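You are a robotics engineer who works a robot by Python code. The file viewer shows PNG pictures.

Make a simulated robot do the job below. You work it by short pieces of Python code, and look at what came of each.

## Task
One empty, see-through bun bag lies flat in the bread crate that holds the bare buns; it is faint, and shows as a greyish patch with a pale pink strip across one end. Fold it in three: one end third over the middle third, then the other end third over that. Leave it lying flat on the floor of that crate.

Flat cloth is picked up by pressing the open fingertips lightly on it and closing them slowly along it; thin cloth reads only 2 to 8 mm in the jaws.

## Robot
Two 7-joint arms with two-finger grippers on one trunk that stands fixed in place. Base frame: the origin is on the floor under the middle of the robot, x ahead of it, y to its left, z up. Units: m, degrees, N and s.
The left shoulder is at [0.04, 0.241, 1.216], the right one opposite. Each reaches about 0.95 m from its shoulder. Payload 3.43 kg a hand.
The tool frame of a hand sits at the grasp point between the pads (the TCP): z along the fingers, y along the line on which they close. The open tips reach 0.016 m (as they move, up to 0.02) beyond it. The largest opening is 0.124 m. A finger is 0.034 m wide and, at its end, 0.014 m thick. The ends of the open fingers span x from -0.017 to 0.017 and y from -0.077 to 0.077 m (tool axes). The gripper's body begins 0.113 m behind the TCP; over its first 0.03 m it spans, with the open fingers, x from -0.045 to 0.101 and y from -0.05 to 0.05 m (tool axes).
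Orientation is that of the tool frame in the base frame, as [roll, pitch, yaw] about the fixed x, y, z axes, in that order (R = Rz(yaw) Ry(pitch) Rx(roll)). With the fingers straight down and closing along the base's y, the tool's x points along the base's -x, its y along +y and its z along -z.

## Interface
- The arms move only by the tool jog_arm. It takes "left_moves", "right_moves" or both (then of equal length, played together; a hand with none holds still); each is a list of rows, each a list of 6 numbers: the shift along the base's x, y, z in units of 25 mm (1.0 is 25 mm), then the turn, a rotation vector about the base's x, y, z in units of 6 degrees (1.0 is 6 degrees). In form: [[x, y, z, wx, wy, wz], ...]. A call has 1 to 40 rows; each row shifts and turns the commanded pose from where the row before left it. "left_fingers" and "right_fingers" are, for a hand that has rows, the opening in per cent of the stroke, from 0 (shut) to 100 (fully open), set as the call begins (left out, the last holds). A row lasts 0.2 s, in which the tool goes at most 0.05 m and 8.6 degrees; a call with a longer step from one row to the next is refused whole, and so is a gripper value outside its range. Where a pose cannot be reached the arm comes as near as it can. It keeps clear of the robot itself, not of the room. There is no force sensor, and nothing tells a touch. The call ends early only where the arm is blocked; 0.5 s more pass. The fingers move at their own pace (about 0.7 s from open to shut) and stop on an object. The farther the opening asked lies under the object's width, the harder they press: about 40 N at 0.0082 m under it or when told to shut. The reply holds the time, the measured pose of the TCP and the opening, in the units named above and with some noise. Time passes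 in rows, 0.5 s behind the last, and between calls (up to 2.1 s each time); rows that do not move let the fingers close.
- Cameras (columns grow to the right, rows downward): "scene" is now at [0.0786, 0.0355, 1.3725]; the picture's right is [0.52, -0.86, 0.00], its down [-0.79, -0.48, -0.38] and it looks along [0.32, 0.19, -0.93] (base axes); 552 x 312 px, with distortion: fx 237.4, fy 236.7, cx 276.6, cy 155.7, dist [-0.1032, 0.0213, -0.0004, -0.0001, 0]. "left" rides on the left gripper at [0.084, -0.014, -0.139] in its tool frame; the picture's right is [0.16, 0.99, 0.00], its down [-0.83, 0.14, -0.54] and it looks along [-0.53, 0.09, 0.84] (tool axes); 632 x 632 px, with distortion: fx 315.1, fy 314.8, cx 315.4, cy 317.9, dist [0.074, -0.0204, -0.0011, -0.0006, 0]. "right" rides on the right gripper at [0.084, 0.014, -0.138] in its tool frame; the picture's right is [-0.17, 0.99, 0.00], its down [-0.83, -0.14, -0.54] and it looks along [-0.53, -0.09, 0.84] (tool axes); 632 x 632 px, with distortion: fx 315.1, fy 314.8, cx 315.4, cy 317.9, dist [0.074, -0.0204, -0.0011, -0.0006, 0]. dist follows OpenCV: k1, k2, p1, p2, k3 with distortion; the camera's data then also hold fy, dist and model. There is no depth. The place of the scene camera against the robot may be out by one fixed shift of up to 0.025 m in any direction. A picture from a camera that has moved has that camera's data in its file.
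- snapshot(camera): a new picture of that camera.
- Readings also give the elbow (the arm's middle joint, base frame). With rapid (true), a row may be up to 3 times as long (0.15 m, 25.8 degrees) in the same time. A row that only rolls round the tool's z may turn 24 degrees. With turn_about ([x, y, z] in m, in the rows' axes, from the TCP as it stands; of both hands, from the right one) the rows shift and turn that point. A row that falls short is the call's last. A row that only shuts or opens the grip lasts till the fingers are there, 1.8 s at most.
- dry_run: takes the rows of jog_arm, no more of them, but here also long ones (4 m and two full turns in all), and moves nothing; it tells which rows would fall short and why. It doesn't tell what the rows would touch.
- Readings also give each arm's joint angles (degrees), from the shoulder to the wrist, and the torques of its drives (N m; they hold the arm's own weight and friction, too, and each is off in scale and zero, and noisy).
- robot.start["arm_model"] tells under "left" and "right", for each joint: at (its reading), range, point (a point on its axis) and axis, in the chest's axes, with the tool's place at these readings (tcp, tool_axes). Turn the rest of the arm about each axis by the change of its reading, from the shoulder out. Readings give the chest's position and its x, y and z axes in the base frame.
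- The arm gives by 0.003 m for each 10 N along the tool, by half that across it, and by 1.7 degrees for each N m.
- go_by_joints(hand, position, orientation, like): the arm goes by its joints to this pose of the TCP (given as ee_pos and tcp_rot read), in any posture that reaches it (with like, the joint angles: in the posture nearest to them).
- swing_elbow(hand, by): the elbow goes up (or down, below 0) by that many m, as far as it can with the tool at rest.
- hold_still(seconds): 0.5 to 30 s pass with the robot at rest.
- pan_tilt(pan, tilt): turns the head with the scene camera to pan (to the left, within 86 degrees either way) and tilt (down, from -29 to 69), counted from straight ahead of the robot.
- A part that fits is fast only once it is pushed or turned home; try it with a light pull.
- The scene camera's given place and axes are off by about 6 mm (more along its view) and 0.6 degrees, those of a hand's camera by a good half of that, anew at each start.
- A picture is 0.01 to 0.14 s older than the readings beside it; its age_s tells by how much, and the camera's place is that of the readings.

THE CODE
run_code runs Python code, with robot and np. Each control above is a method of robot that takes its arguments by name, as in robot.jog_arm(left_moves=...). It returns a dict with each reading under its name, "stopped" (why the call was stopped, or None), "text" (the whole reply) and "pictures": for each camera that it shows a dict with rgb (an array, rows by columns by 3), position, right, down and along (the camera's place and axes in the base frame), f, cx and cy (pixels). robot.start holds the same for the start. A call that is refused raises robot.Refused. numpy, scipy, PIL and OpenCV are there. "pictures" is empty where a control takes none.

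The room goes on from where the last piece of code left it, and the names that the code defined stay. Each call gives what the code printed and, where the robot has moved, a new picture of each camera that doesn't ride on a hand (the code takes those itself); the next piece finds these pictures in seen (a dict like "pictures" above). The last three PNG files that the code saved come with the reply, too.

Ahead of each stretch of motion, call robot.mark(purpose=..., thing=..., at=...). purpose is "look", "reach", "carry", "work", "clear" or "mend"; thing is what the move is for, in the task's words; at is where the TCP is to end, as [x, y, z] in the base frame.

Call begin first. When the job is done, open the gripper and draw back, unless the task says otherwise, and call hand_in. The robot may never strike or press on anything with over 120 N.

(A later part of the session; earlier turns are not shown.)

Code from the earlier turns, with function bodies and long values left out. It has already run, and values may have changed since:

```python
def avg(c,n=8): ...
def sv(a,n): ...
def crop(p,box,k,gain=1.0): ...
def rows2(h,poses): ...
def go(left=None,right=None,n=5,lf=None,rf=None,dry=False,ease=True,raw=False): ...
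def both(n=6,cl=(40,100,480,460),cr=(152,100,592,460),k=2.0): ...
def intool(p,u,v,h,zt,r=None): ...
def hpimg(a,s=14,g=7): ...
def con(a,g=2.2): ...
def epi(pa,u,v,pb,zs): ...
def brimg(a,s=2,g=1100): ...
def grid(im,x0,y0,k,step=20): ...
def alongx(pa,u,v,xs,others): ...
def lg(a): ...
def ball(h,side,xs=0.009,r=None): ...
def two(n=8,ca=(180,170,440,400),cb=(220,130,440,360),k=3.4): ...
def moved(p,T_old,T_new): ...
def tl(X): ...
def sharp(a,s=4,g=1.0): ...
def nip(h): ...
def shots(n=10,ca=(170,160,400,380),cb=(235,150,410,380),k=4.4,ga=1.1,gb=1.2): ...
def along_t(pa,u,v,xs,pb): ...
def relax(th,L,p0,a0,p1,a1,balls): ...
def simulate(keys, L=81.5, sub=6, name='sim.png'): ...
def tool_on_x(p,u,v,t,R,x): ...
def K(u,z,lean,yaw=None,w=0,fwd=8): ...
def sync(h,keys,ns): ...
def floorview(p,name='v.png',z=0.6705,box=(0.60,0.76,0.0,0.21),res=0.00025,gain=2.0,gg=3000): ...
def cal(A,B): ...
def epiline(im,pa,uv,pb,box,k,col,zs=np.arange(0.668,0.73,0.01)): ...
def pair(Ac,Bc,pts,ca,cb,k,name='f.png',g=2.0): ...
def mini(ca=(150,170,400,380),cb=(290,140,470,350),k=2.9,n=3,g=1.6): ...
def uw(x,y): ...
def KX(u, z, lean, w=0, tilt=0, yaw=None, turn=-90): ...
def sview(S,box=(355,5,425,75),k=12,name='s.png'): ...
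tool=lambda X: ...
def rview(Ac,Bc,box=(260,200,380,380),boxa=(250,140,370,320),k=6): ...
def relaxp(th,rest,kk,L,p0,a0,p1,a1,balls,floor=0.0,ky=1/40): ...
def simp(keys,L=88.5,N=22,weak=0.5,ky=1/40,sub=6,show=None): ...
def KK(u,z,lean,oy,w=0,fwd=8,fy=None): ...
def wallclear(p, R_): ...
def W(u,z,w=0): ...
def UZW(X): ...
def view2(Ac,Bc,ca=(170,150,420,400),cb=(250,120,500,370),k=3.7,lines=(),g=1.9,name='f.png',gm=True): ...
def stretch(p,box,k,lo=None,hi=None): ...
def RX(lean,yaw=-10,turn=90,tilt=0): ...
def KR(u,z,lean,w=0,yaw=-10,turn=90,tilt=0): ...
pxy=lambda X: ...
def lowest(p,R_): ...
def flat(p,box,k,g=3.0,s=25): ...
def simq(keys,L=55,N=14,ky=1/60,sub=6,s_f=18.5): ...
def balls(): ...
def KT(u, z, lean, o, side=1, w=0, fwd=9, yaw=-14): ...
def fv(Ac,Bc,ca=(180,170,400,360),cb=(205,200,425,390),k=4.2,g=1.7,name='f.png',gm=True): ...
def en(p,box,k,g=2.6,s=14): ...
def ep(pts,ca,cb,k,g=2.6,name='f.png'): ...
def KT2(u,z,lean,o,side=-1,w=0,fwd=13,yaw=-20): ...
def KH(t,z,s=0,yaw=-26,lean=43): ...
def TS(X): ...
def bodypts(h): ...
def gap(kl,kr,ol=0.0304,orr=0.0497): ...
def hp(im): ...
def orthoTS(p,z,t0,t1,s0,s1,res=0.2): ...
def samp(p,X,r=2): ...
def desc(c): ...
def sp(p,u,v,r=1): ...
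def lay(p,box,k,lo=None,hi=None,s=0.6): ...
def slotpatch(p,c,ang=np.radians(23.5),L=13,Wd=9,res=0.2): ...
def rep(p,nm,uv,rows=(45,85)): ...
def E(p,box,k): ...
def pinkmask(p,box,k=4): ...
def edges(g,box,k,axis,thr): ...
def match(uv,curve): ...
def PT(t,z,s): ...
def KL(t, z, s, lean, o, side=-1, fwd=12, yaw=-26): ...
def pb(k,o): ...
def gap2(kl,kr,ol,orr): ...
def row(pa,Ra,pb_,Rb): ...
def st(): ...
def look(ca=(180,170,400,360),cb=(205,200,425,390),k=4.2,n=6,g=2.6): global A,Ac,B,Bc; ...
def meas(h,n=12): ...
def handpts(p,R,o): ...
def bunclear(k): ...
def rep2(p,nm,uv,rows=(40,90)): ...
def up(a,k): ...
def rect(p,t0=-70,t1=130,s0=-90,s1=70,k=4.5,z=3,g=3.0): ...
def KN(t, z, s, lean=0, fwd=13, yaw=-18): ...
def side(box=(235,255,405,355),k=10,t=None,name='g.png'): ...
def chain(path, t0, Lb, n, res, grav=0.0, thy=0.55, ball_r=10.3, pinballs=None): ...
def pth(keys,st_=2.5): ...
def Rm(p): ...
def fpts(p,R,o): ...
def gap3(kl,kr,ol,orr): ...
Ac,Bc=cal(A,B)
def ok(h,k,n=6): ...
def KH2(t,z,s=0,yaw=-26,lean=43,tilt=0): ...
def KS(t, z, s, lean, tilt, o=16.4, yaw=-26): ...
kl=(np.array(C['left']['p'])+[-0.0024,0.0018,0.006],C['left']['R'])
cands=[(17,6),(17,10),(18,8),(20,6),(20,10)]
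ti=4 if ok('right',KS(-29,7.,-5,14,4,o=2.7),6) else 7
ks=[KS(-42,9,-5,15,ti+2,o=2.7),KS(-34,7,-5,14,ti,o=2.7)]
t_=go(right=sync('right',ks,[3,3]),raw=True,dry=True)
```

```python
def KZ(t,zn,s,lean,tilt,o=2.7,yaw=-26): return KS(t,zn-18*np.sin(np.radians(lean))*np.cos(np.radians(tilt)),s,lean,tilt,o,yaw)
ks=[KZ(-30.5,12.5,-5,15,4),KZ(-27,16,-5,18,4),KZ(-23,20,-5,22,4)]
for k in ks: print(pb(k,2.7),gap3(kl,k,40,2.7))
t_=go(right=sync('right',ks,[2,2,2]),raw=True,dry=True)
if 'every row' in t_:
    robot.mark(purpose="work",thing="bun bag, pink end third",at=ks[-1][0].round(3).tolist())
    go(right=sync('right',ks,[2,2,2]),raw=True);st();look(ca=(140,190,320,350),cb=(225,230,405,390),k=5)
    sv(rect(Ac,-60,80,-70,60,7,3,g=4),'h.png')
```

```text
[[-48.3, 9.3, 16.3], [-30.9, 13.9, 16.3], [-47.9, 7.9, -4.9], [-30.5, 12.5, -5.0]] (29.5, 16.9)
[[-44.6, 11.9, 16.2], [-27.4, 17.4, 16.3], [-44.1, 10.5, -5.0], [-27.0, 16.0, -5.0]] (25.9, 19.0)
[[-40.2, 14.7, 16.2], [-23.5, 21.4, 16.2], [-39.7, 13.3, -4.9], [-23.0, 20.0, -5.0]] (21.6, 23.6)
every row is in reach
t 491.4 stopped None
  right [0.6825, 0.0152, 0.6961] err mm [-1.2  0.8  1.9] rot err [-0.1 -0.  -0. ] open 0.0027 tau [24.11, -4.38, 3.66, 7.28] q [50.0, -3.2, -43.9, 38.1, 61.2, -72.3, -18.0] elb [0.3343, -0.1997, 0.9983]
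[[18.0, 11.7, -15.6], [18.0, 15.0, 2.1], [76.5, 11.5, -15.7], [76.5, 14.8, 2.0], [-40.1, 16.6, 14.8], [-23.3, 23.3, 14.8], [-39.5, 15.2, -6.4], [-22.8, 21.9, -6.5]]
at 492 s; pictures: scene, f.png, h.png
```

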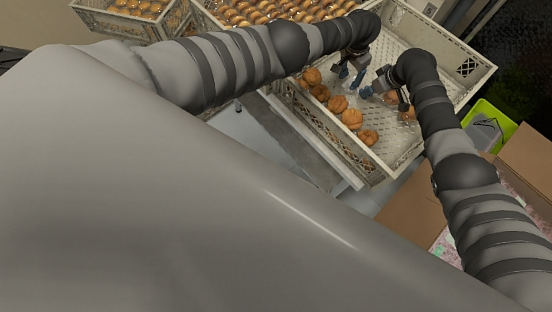

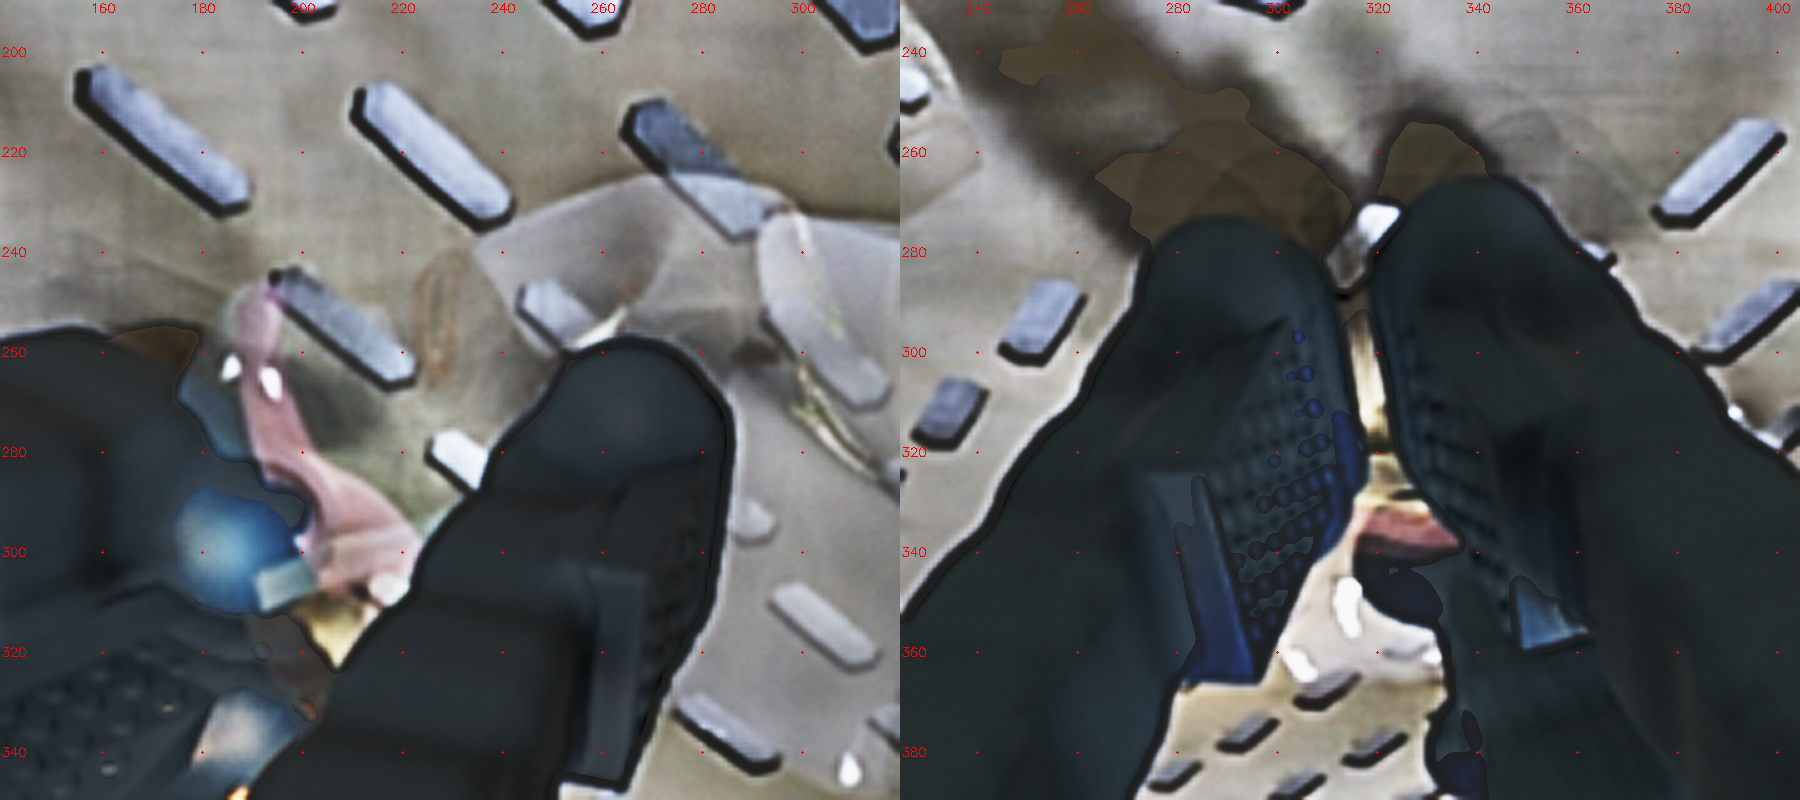

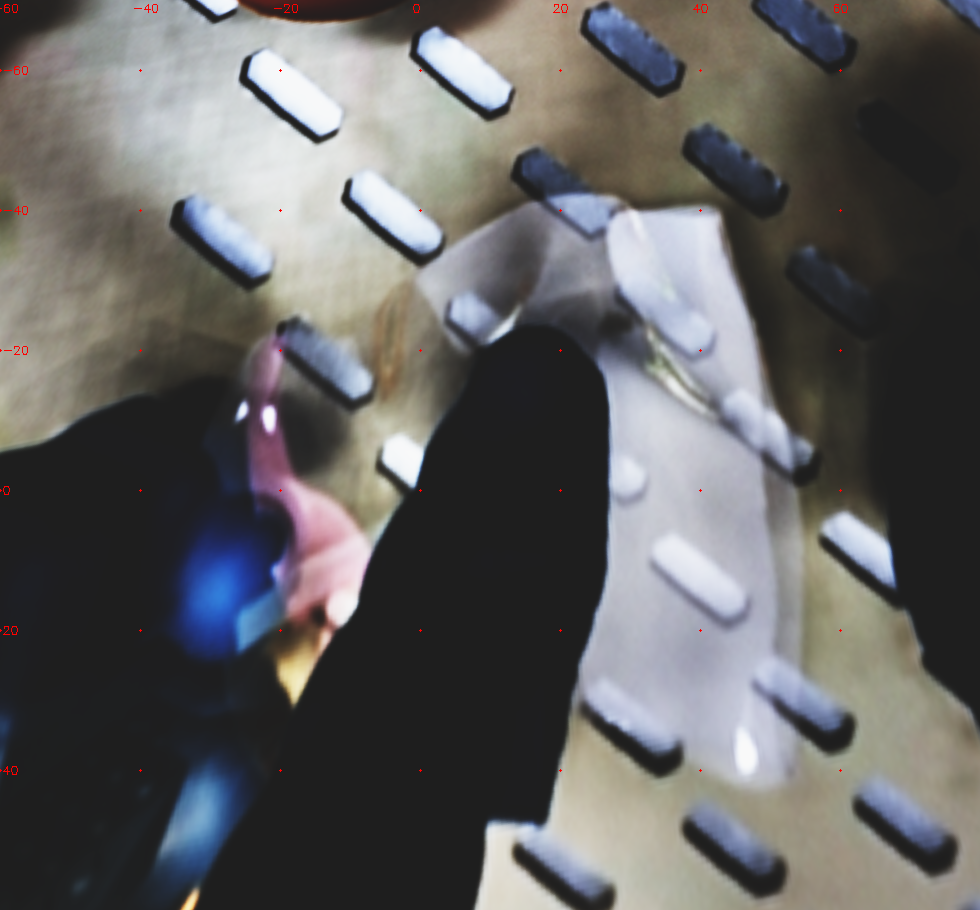

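```python
ks=[KZ(-18,24,-6,27,4),KZ(-13,25,-7,33,3)]
for k in ks: print(pb(k,2.7),gap3(kl,k,40,2.7))
go(right=sync('right',ks,[2,2]),raw=True);st();look(ca=(140,190,320,350),cb=(225,230,405,390),k=5)
sv(rect(Ac,-60,80,-70,60,7,3,g=4),'h.png')
```

```text
[[-34.7, 17.2, 15.2], [-18.6, 25.3, 15.2], [-34.0, 15.8, -6.0], [-18.0, 24.0, -6.0]] (16.6, 29.6)
[[-28.7, 16.1, 14.3], [-13.6, 25.9, 14.2], [-28.1, 15.2, -7.0], [-13.0, 25.0, -6.9]] (11.9, 37.7)
t 493.1 stopped None
  right [0.6867, 0.0234, 0.6994] err mm [ 0.6 -0.1  2.8] rot err [ 0.  -0.2 -0.1] open 0.0027 tau [22.58, -2.79, 3.71, 8.09] q [45.4, 0.1, -40.0, 43.5, 65.7, -64.4, -26.9] elb [0.3201, -0.2219, 0.9743]
[[18.0, 11.7, -15.5], [18.0, 15.0, 2.2], [76.5, 11.5, -15.6], [76.5, 14.8, 2.1], [-28.5, 19.0, 14.9], [-13.4, 28.8, 14.8], [-27.8, 18.0, -6.4], [-12.8, 27.8, -6.5]]
at 493 s; pictures: scene, f.png, h.png
```

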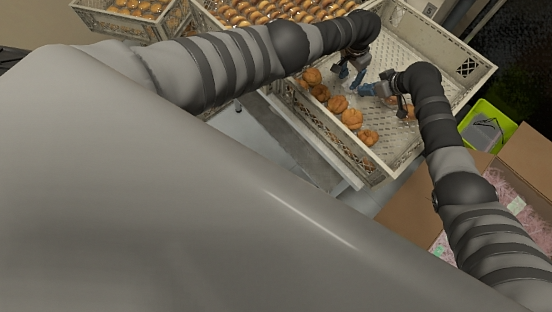

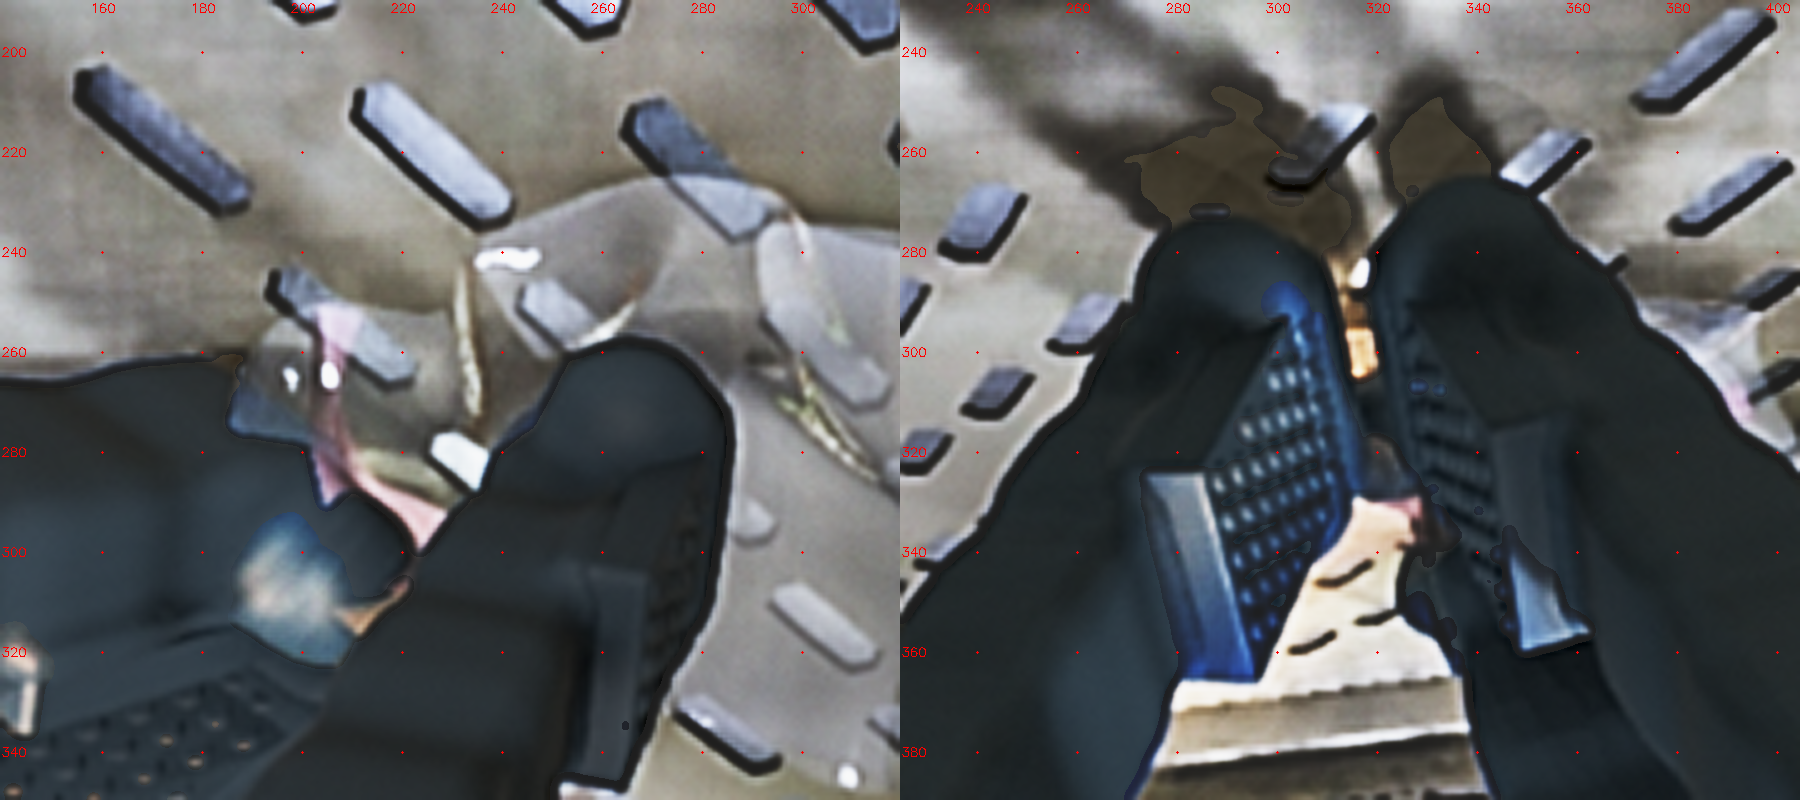

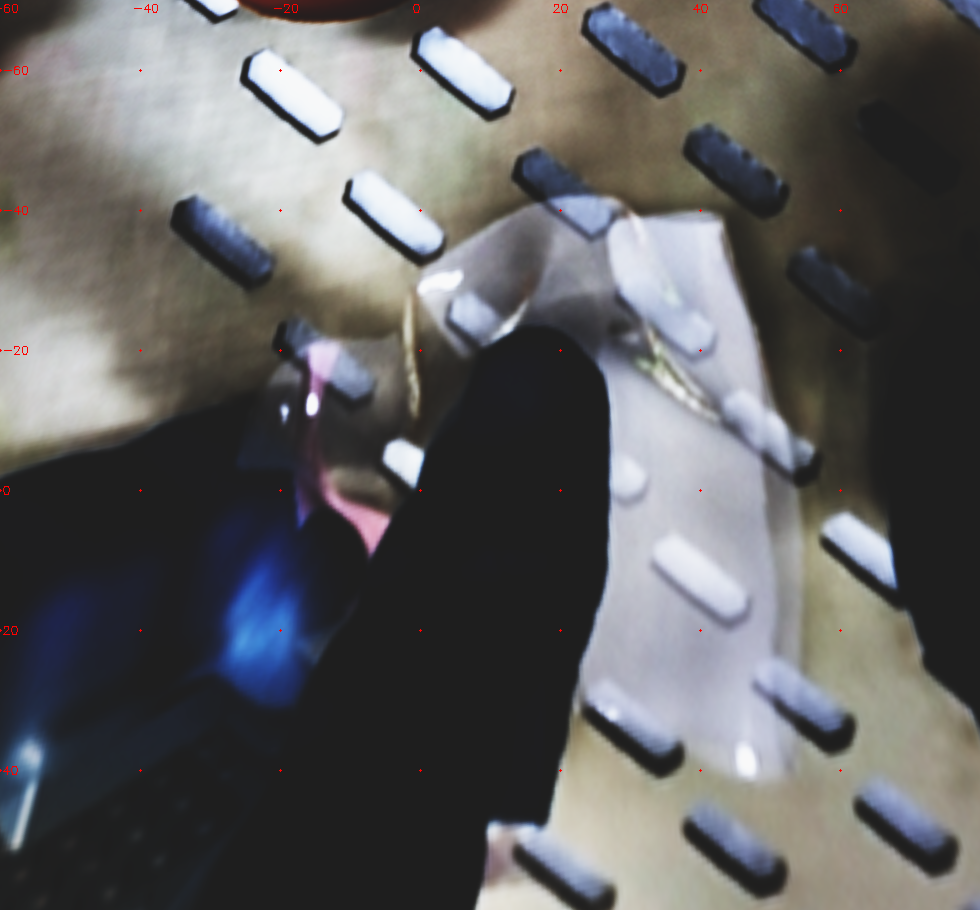

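```python
A=avg('left',12);B=avg('right',12);Ac,Bc=cal(A,B)
def br(p,box,k,gm=0.5):
    c=crop(p,box,k).astype(np.float32);c=255*(np.clip(c,1,255)/255)**gm;c=np.clip((sharp(c,k*1.1,1.2)-45)*1.4,0,255);return grid(c,box[0],box[1],k)
sv(br(Ac,(150,210,340,380),6),'f.png');sv(br(Bc,(230,250,420,390),7),'g.png')
```

```text
at 493 s; pictures: f.png, g.png
```

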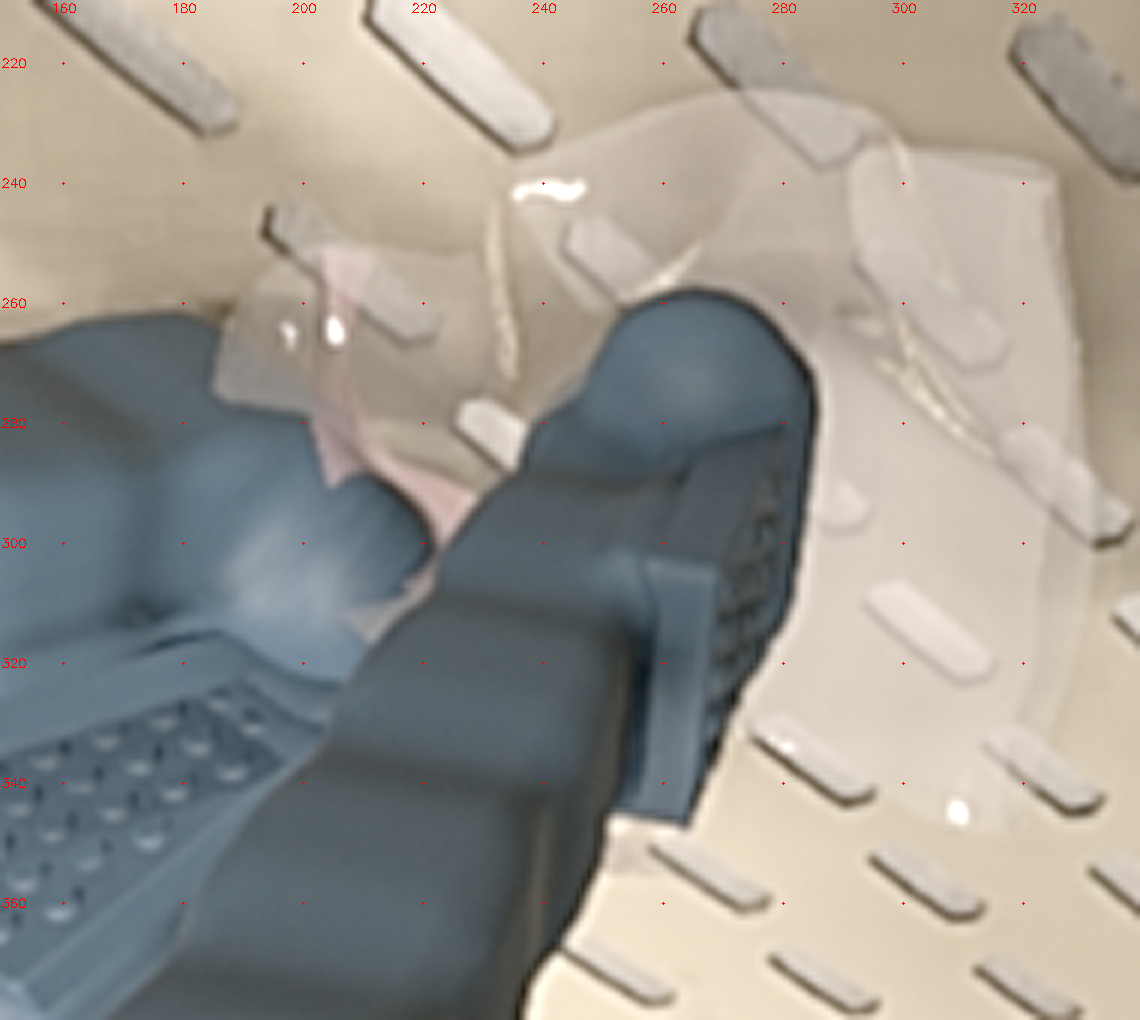

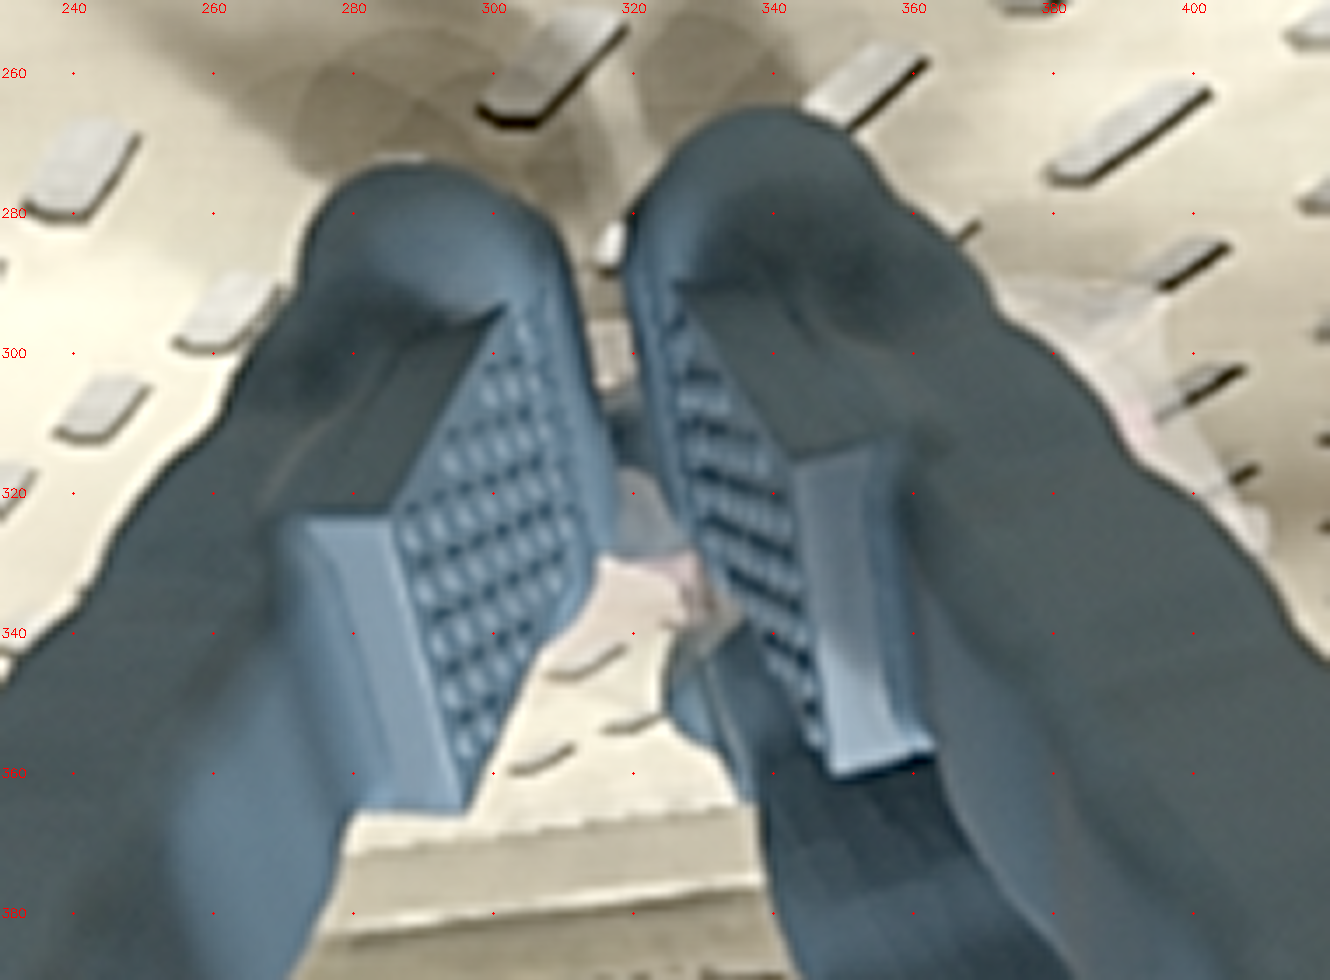

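```python
for lean in (28,33,38):
  for t,z in [(-9,22),(-6,20),(-4,18),(-2,18),(0,17)]:
    k=KZ(t,z,-23,lean,0,o=18);print(lean,t,z,pb(k,18)[2:],gap3(kl,k,40,18))
```

```text
28 -9 22 [[-24.9, 13.5, -23.0], [-9.0, 22.0, -23.0]] (7.8, 24.1)
28 -6 20 [[-21.9, 11.5, -23.0], [-6.0, 20.0, -22.9]] (4.7, 21.1)
28 -4 18 [[-19.9, 9.5, -23.0], [-4.0, 18.0, -23.0]] (3.3, 19.1)
28 -2 18 [[-17.9, 9.5, -23.0], [-2.0, 18.0, -23.0]] (2.0, 17.1)
28 0 17 [[-15.9, 8.5, -23.0], [0.0, 17.0, -23.0]] (1.2, 15.1)
33 -9 22 [[-24.1, 12.2, -23.0], [-9.0, 22.0, -23.0]] (7.7, 34.9)
33 -6 20 [[-21.1, 10.2, -23.0], [-6.0, 20.0, -22.9]] (4.8, 32.0)
33 -4 18 [[-19.1, 8.2, -23.0], [-4.0, 18.0, -23.0]] (3.0, 30.0)
33 -2 18 [[-17.0, 8.2, -23.0], [-2.0, 18.0, -23.0]] (1.5, 28.0)
33 0 17 [[-15.1, 7.2, -23.0], [0.0, 17.0, -23.0]] (1.2, 26.0)
38 -9 22 [[-23.2, 10.9, -23.0], [-9.0, 22.0, -23.0]] (7.8, 45.6)
38 -6 20 [[-20.2, 8.9, -23.0], [-6.0, 20.0, -22.9]] (5.2, 42.5)
38 -4 18 [[-18.2, 6.9, -23.0], [-4.0, 18.0, -23.0]] (3.0, 40.5)
38 -2 18 [[-16.1, 6.9, -23.0], [-2.0, 18.0, -23.0]] (1.2, 38.5)
38 0 17 [[-14.2, 5.9, -22.9], [0.0, 17.0, -23.0]] (1.1, 36.5)
at 493 s; pictures: none, as the robot has not moved
```

```python
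ks=[KZ(-11,22,-22,33,1,o=18),KZ(-7,18.5,-23,32,0,o=18)]
go(right=sync('right',ks,[3,2]),raw=True,rf=14.5);st();look(ca=(140,190,340,380),cb=(215,230,415,420),k=4.5)
sv(rect(Ac,-60,80,-70,60,7,3,g=4),'h.png');side(box=(205,255,425,380),k=8,t=5,name='g.png')
```

```text
t 494.6 stopped None
  right [0.6825, 0.0334, 0.6907] err mm [0.6 0.8 0.8] rot err [-0.1 -0.2  0.2] open 0.0173 tau [23.52, -4.24, 2.94, 7.38] q [47.8, -2.6, -39.2, 36.2, 68.7, -65.2, -31.4] elb [0.3272, -0.2055, 0.9878]
[[18.1, 11.6, -15.5], [18.0, 15.0, 2.2], [76.5, 11.5, -15.6], [76.5, 14.9, 2.1], [-21.3, 9.9, 13.5], [-5.9, 19.4, 13.4], [-21.3, 9.7, -22.4], [-6.1, 19.3, -22.4]]
at 495 s; pictures: scene, f.png, h.png, g.png
```

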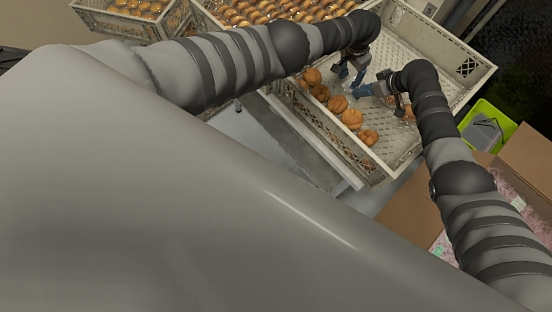

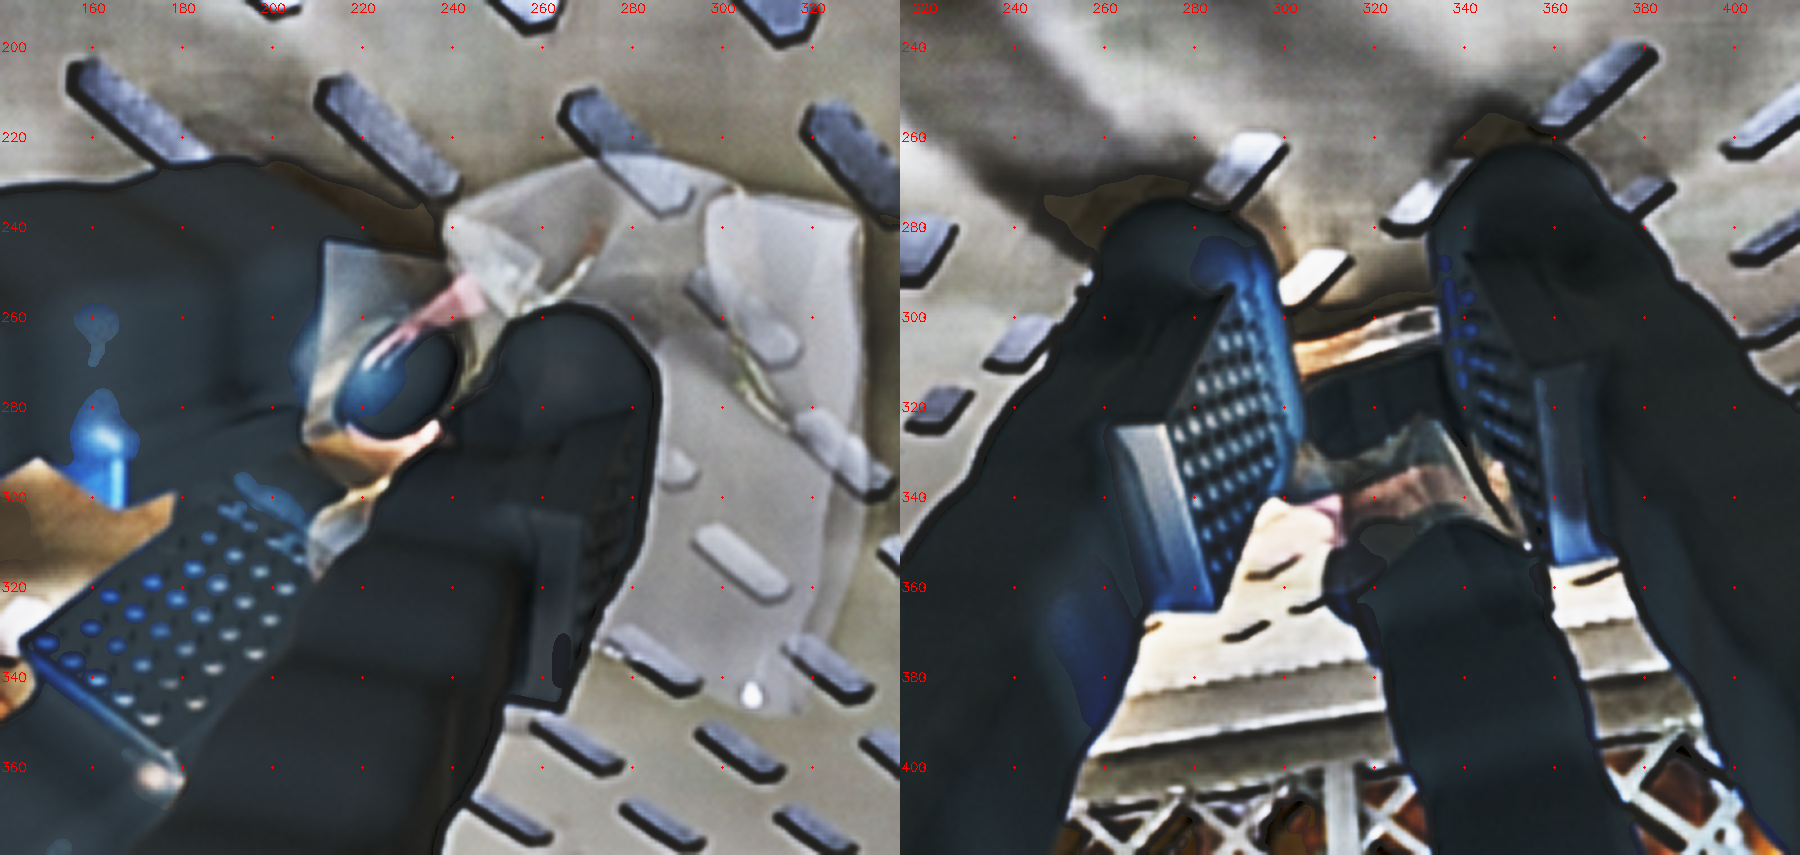

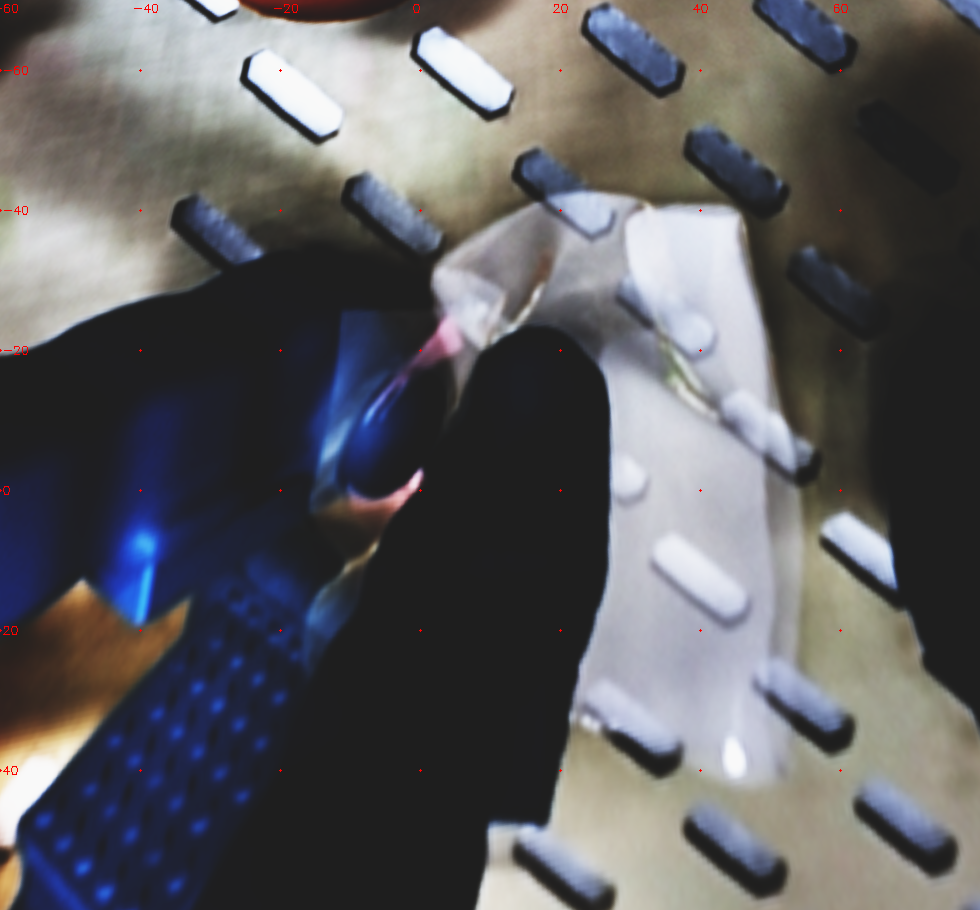

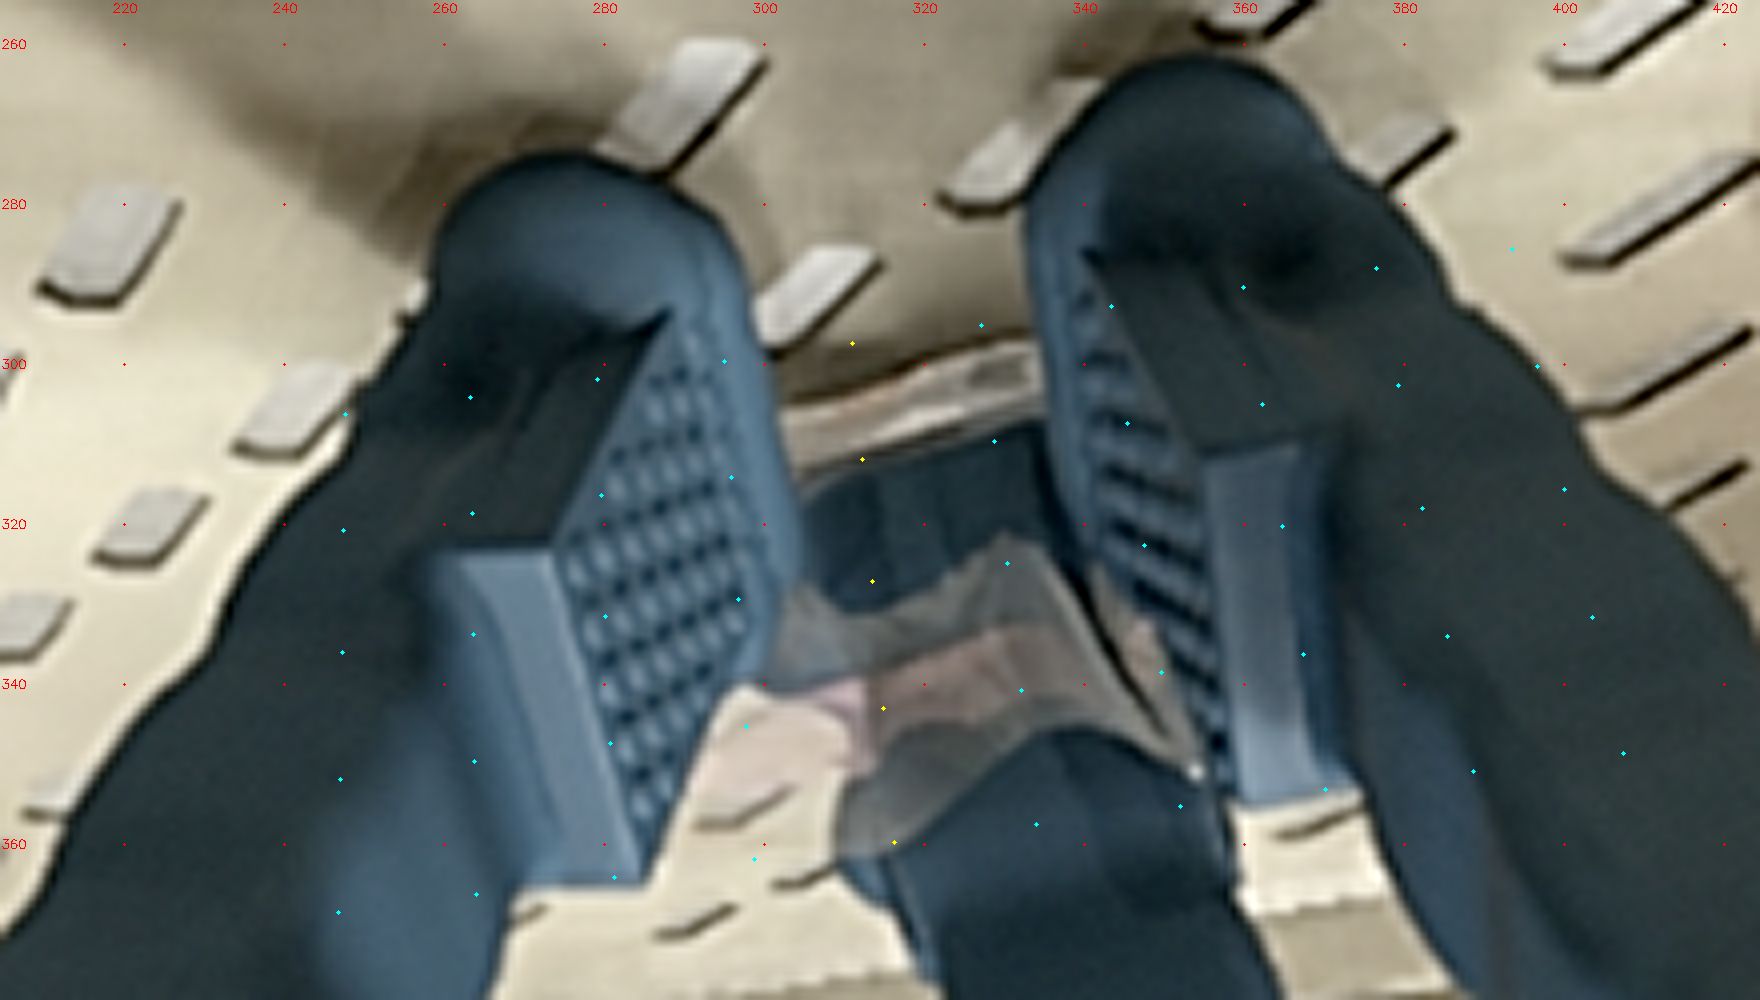

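```python
kr=KZ(-6,19.3,-22.4,32,0,o=17.3)
k0=KL(21,22,-4,0,40,fwd=11)
ks=[KL(34,31,-2,0,30,fwd=12),KL(44,22,0,0,24,fwd=13),KL(44,5,0,0,24,fwd=14)]
for k in [k0]+ks: print(pb(k,24),gap3(k,kr,24,17),wallclear(*k))
t_=go(left=sync('left',[k0]+ks,[2,2,2,3]),raw=True,dry=True)
if 'every row' in t_:
    robot.mark(purpose="work",thing="bun bag, plain end third (hold down)",at=ks[-1][0].round(3).tolist())
    go(left=sync('left',[k0],[2]),raw=True)
    go(left=sync('left',ks[:2],[2,2]),raw=True,lf=19.4)
    st();look(ca=(120,160,320,350),cb=(215,230,415,420),k=4.5)
    sv(rect(Ac,-60,80,-70,60,7,3,g=4),'h.png');side(box=(205,255,425,380),k=8,t=10,name='g.png')
```

```text
[[29.0, 22.0, -12.8], [29.0, 25.4, 4.9], [71.6, 22.0, -12.9], [71.6, 25.4, 4.8]] (16.6, 33.0) (36, 252)
[[37.0, 31.0, -10.8], [37.0, 34.7, 6.8], [79.6, 31.0, -10.8], [79.5, 34.7, 6.8]] (27.0, 40.9) (28, 260)
[[44.0, 22.0, -8.8], [44.0, 26.0, 8.7], [86.6, 22.0, -8.8], [86.6, 26.0, 8.8]] (31.2, 47.9) (21, 267)
[[43.9, 5.0, -8.7], [44.0, 9.4, 8.7], [86.6, 5.0, -8.7], [86.6, 9.4, 8.8]] (30.6, 47.8) (21, 267)
every row is in reach
t 495.5 stopped None
  left [0.7085, 0.0978, 0.7029] err mm [-3.   2.1  1.8] rot err [0.3 0.3 0.2] open 0.0399 tau [27.03, -0.4, 4.5, 7.83] q [57.8, -1.9, -44.7, 25.6, 60.1, -79.3, 16.4] elb [0.3631, 0.2094, 1.0381]
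t 496.9 stopped None
  left [0.7194, 0.1098, 0.7039] err mm [-2.   2.2  2.6] rot err [0.5 0.4 0.3] open 0.024 tau [27.91, -0.88, 3.8, 7.44] q [58.2, -1.0, -44.1, 24.6, 59.9, -76.5, 13.5] elb [0.3666, 0.2118, 1.0416]
[[45.2, 24.6, -11.6], [45.2, 28.4, 6.0], [87.8, 24.8, -11.7], [87.8, 28.7, 5.9], [-20.9, 9.9, 13.9], [-5.5, 19.4, 13.9], [-20.9, 9.7, -22.0], [-5.7, 19.3, -22.1]]
at 497 s; pictures: scene, f.png, h.png, g.png
```

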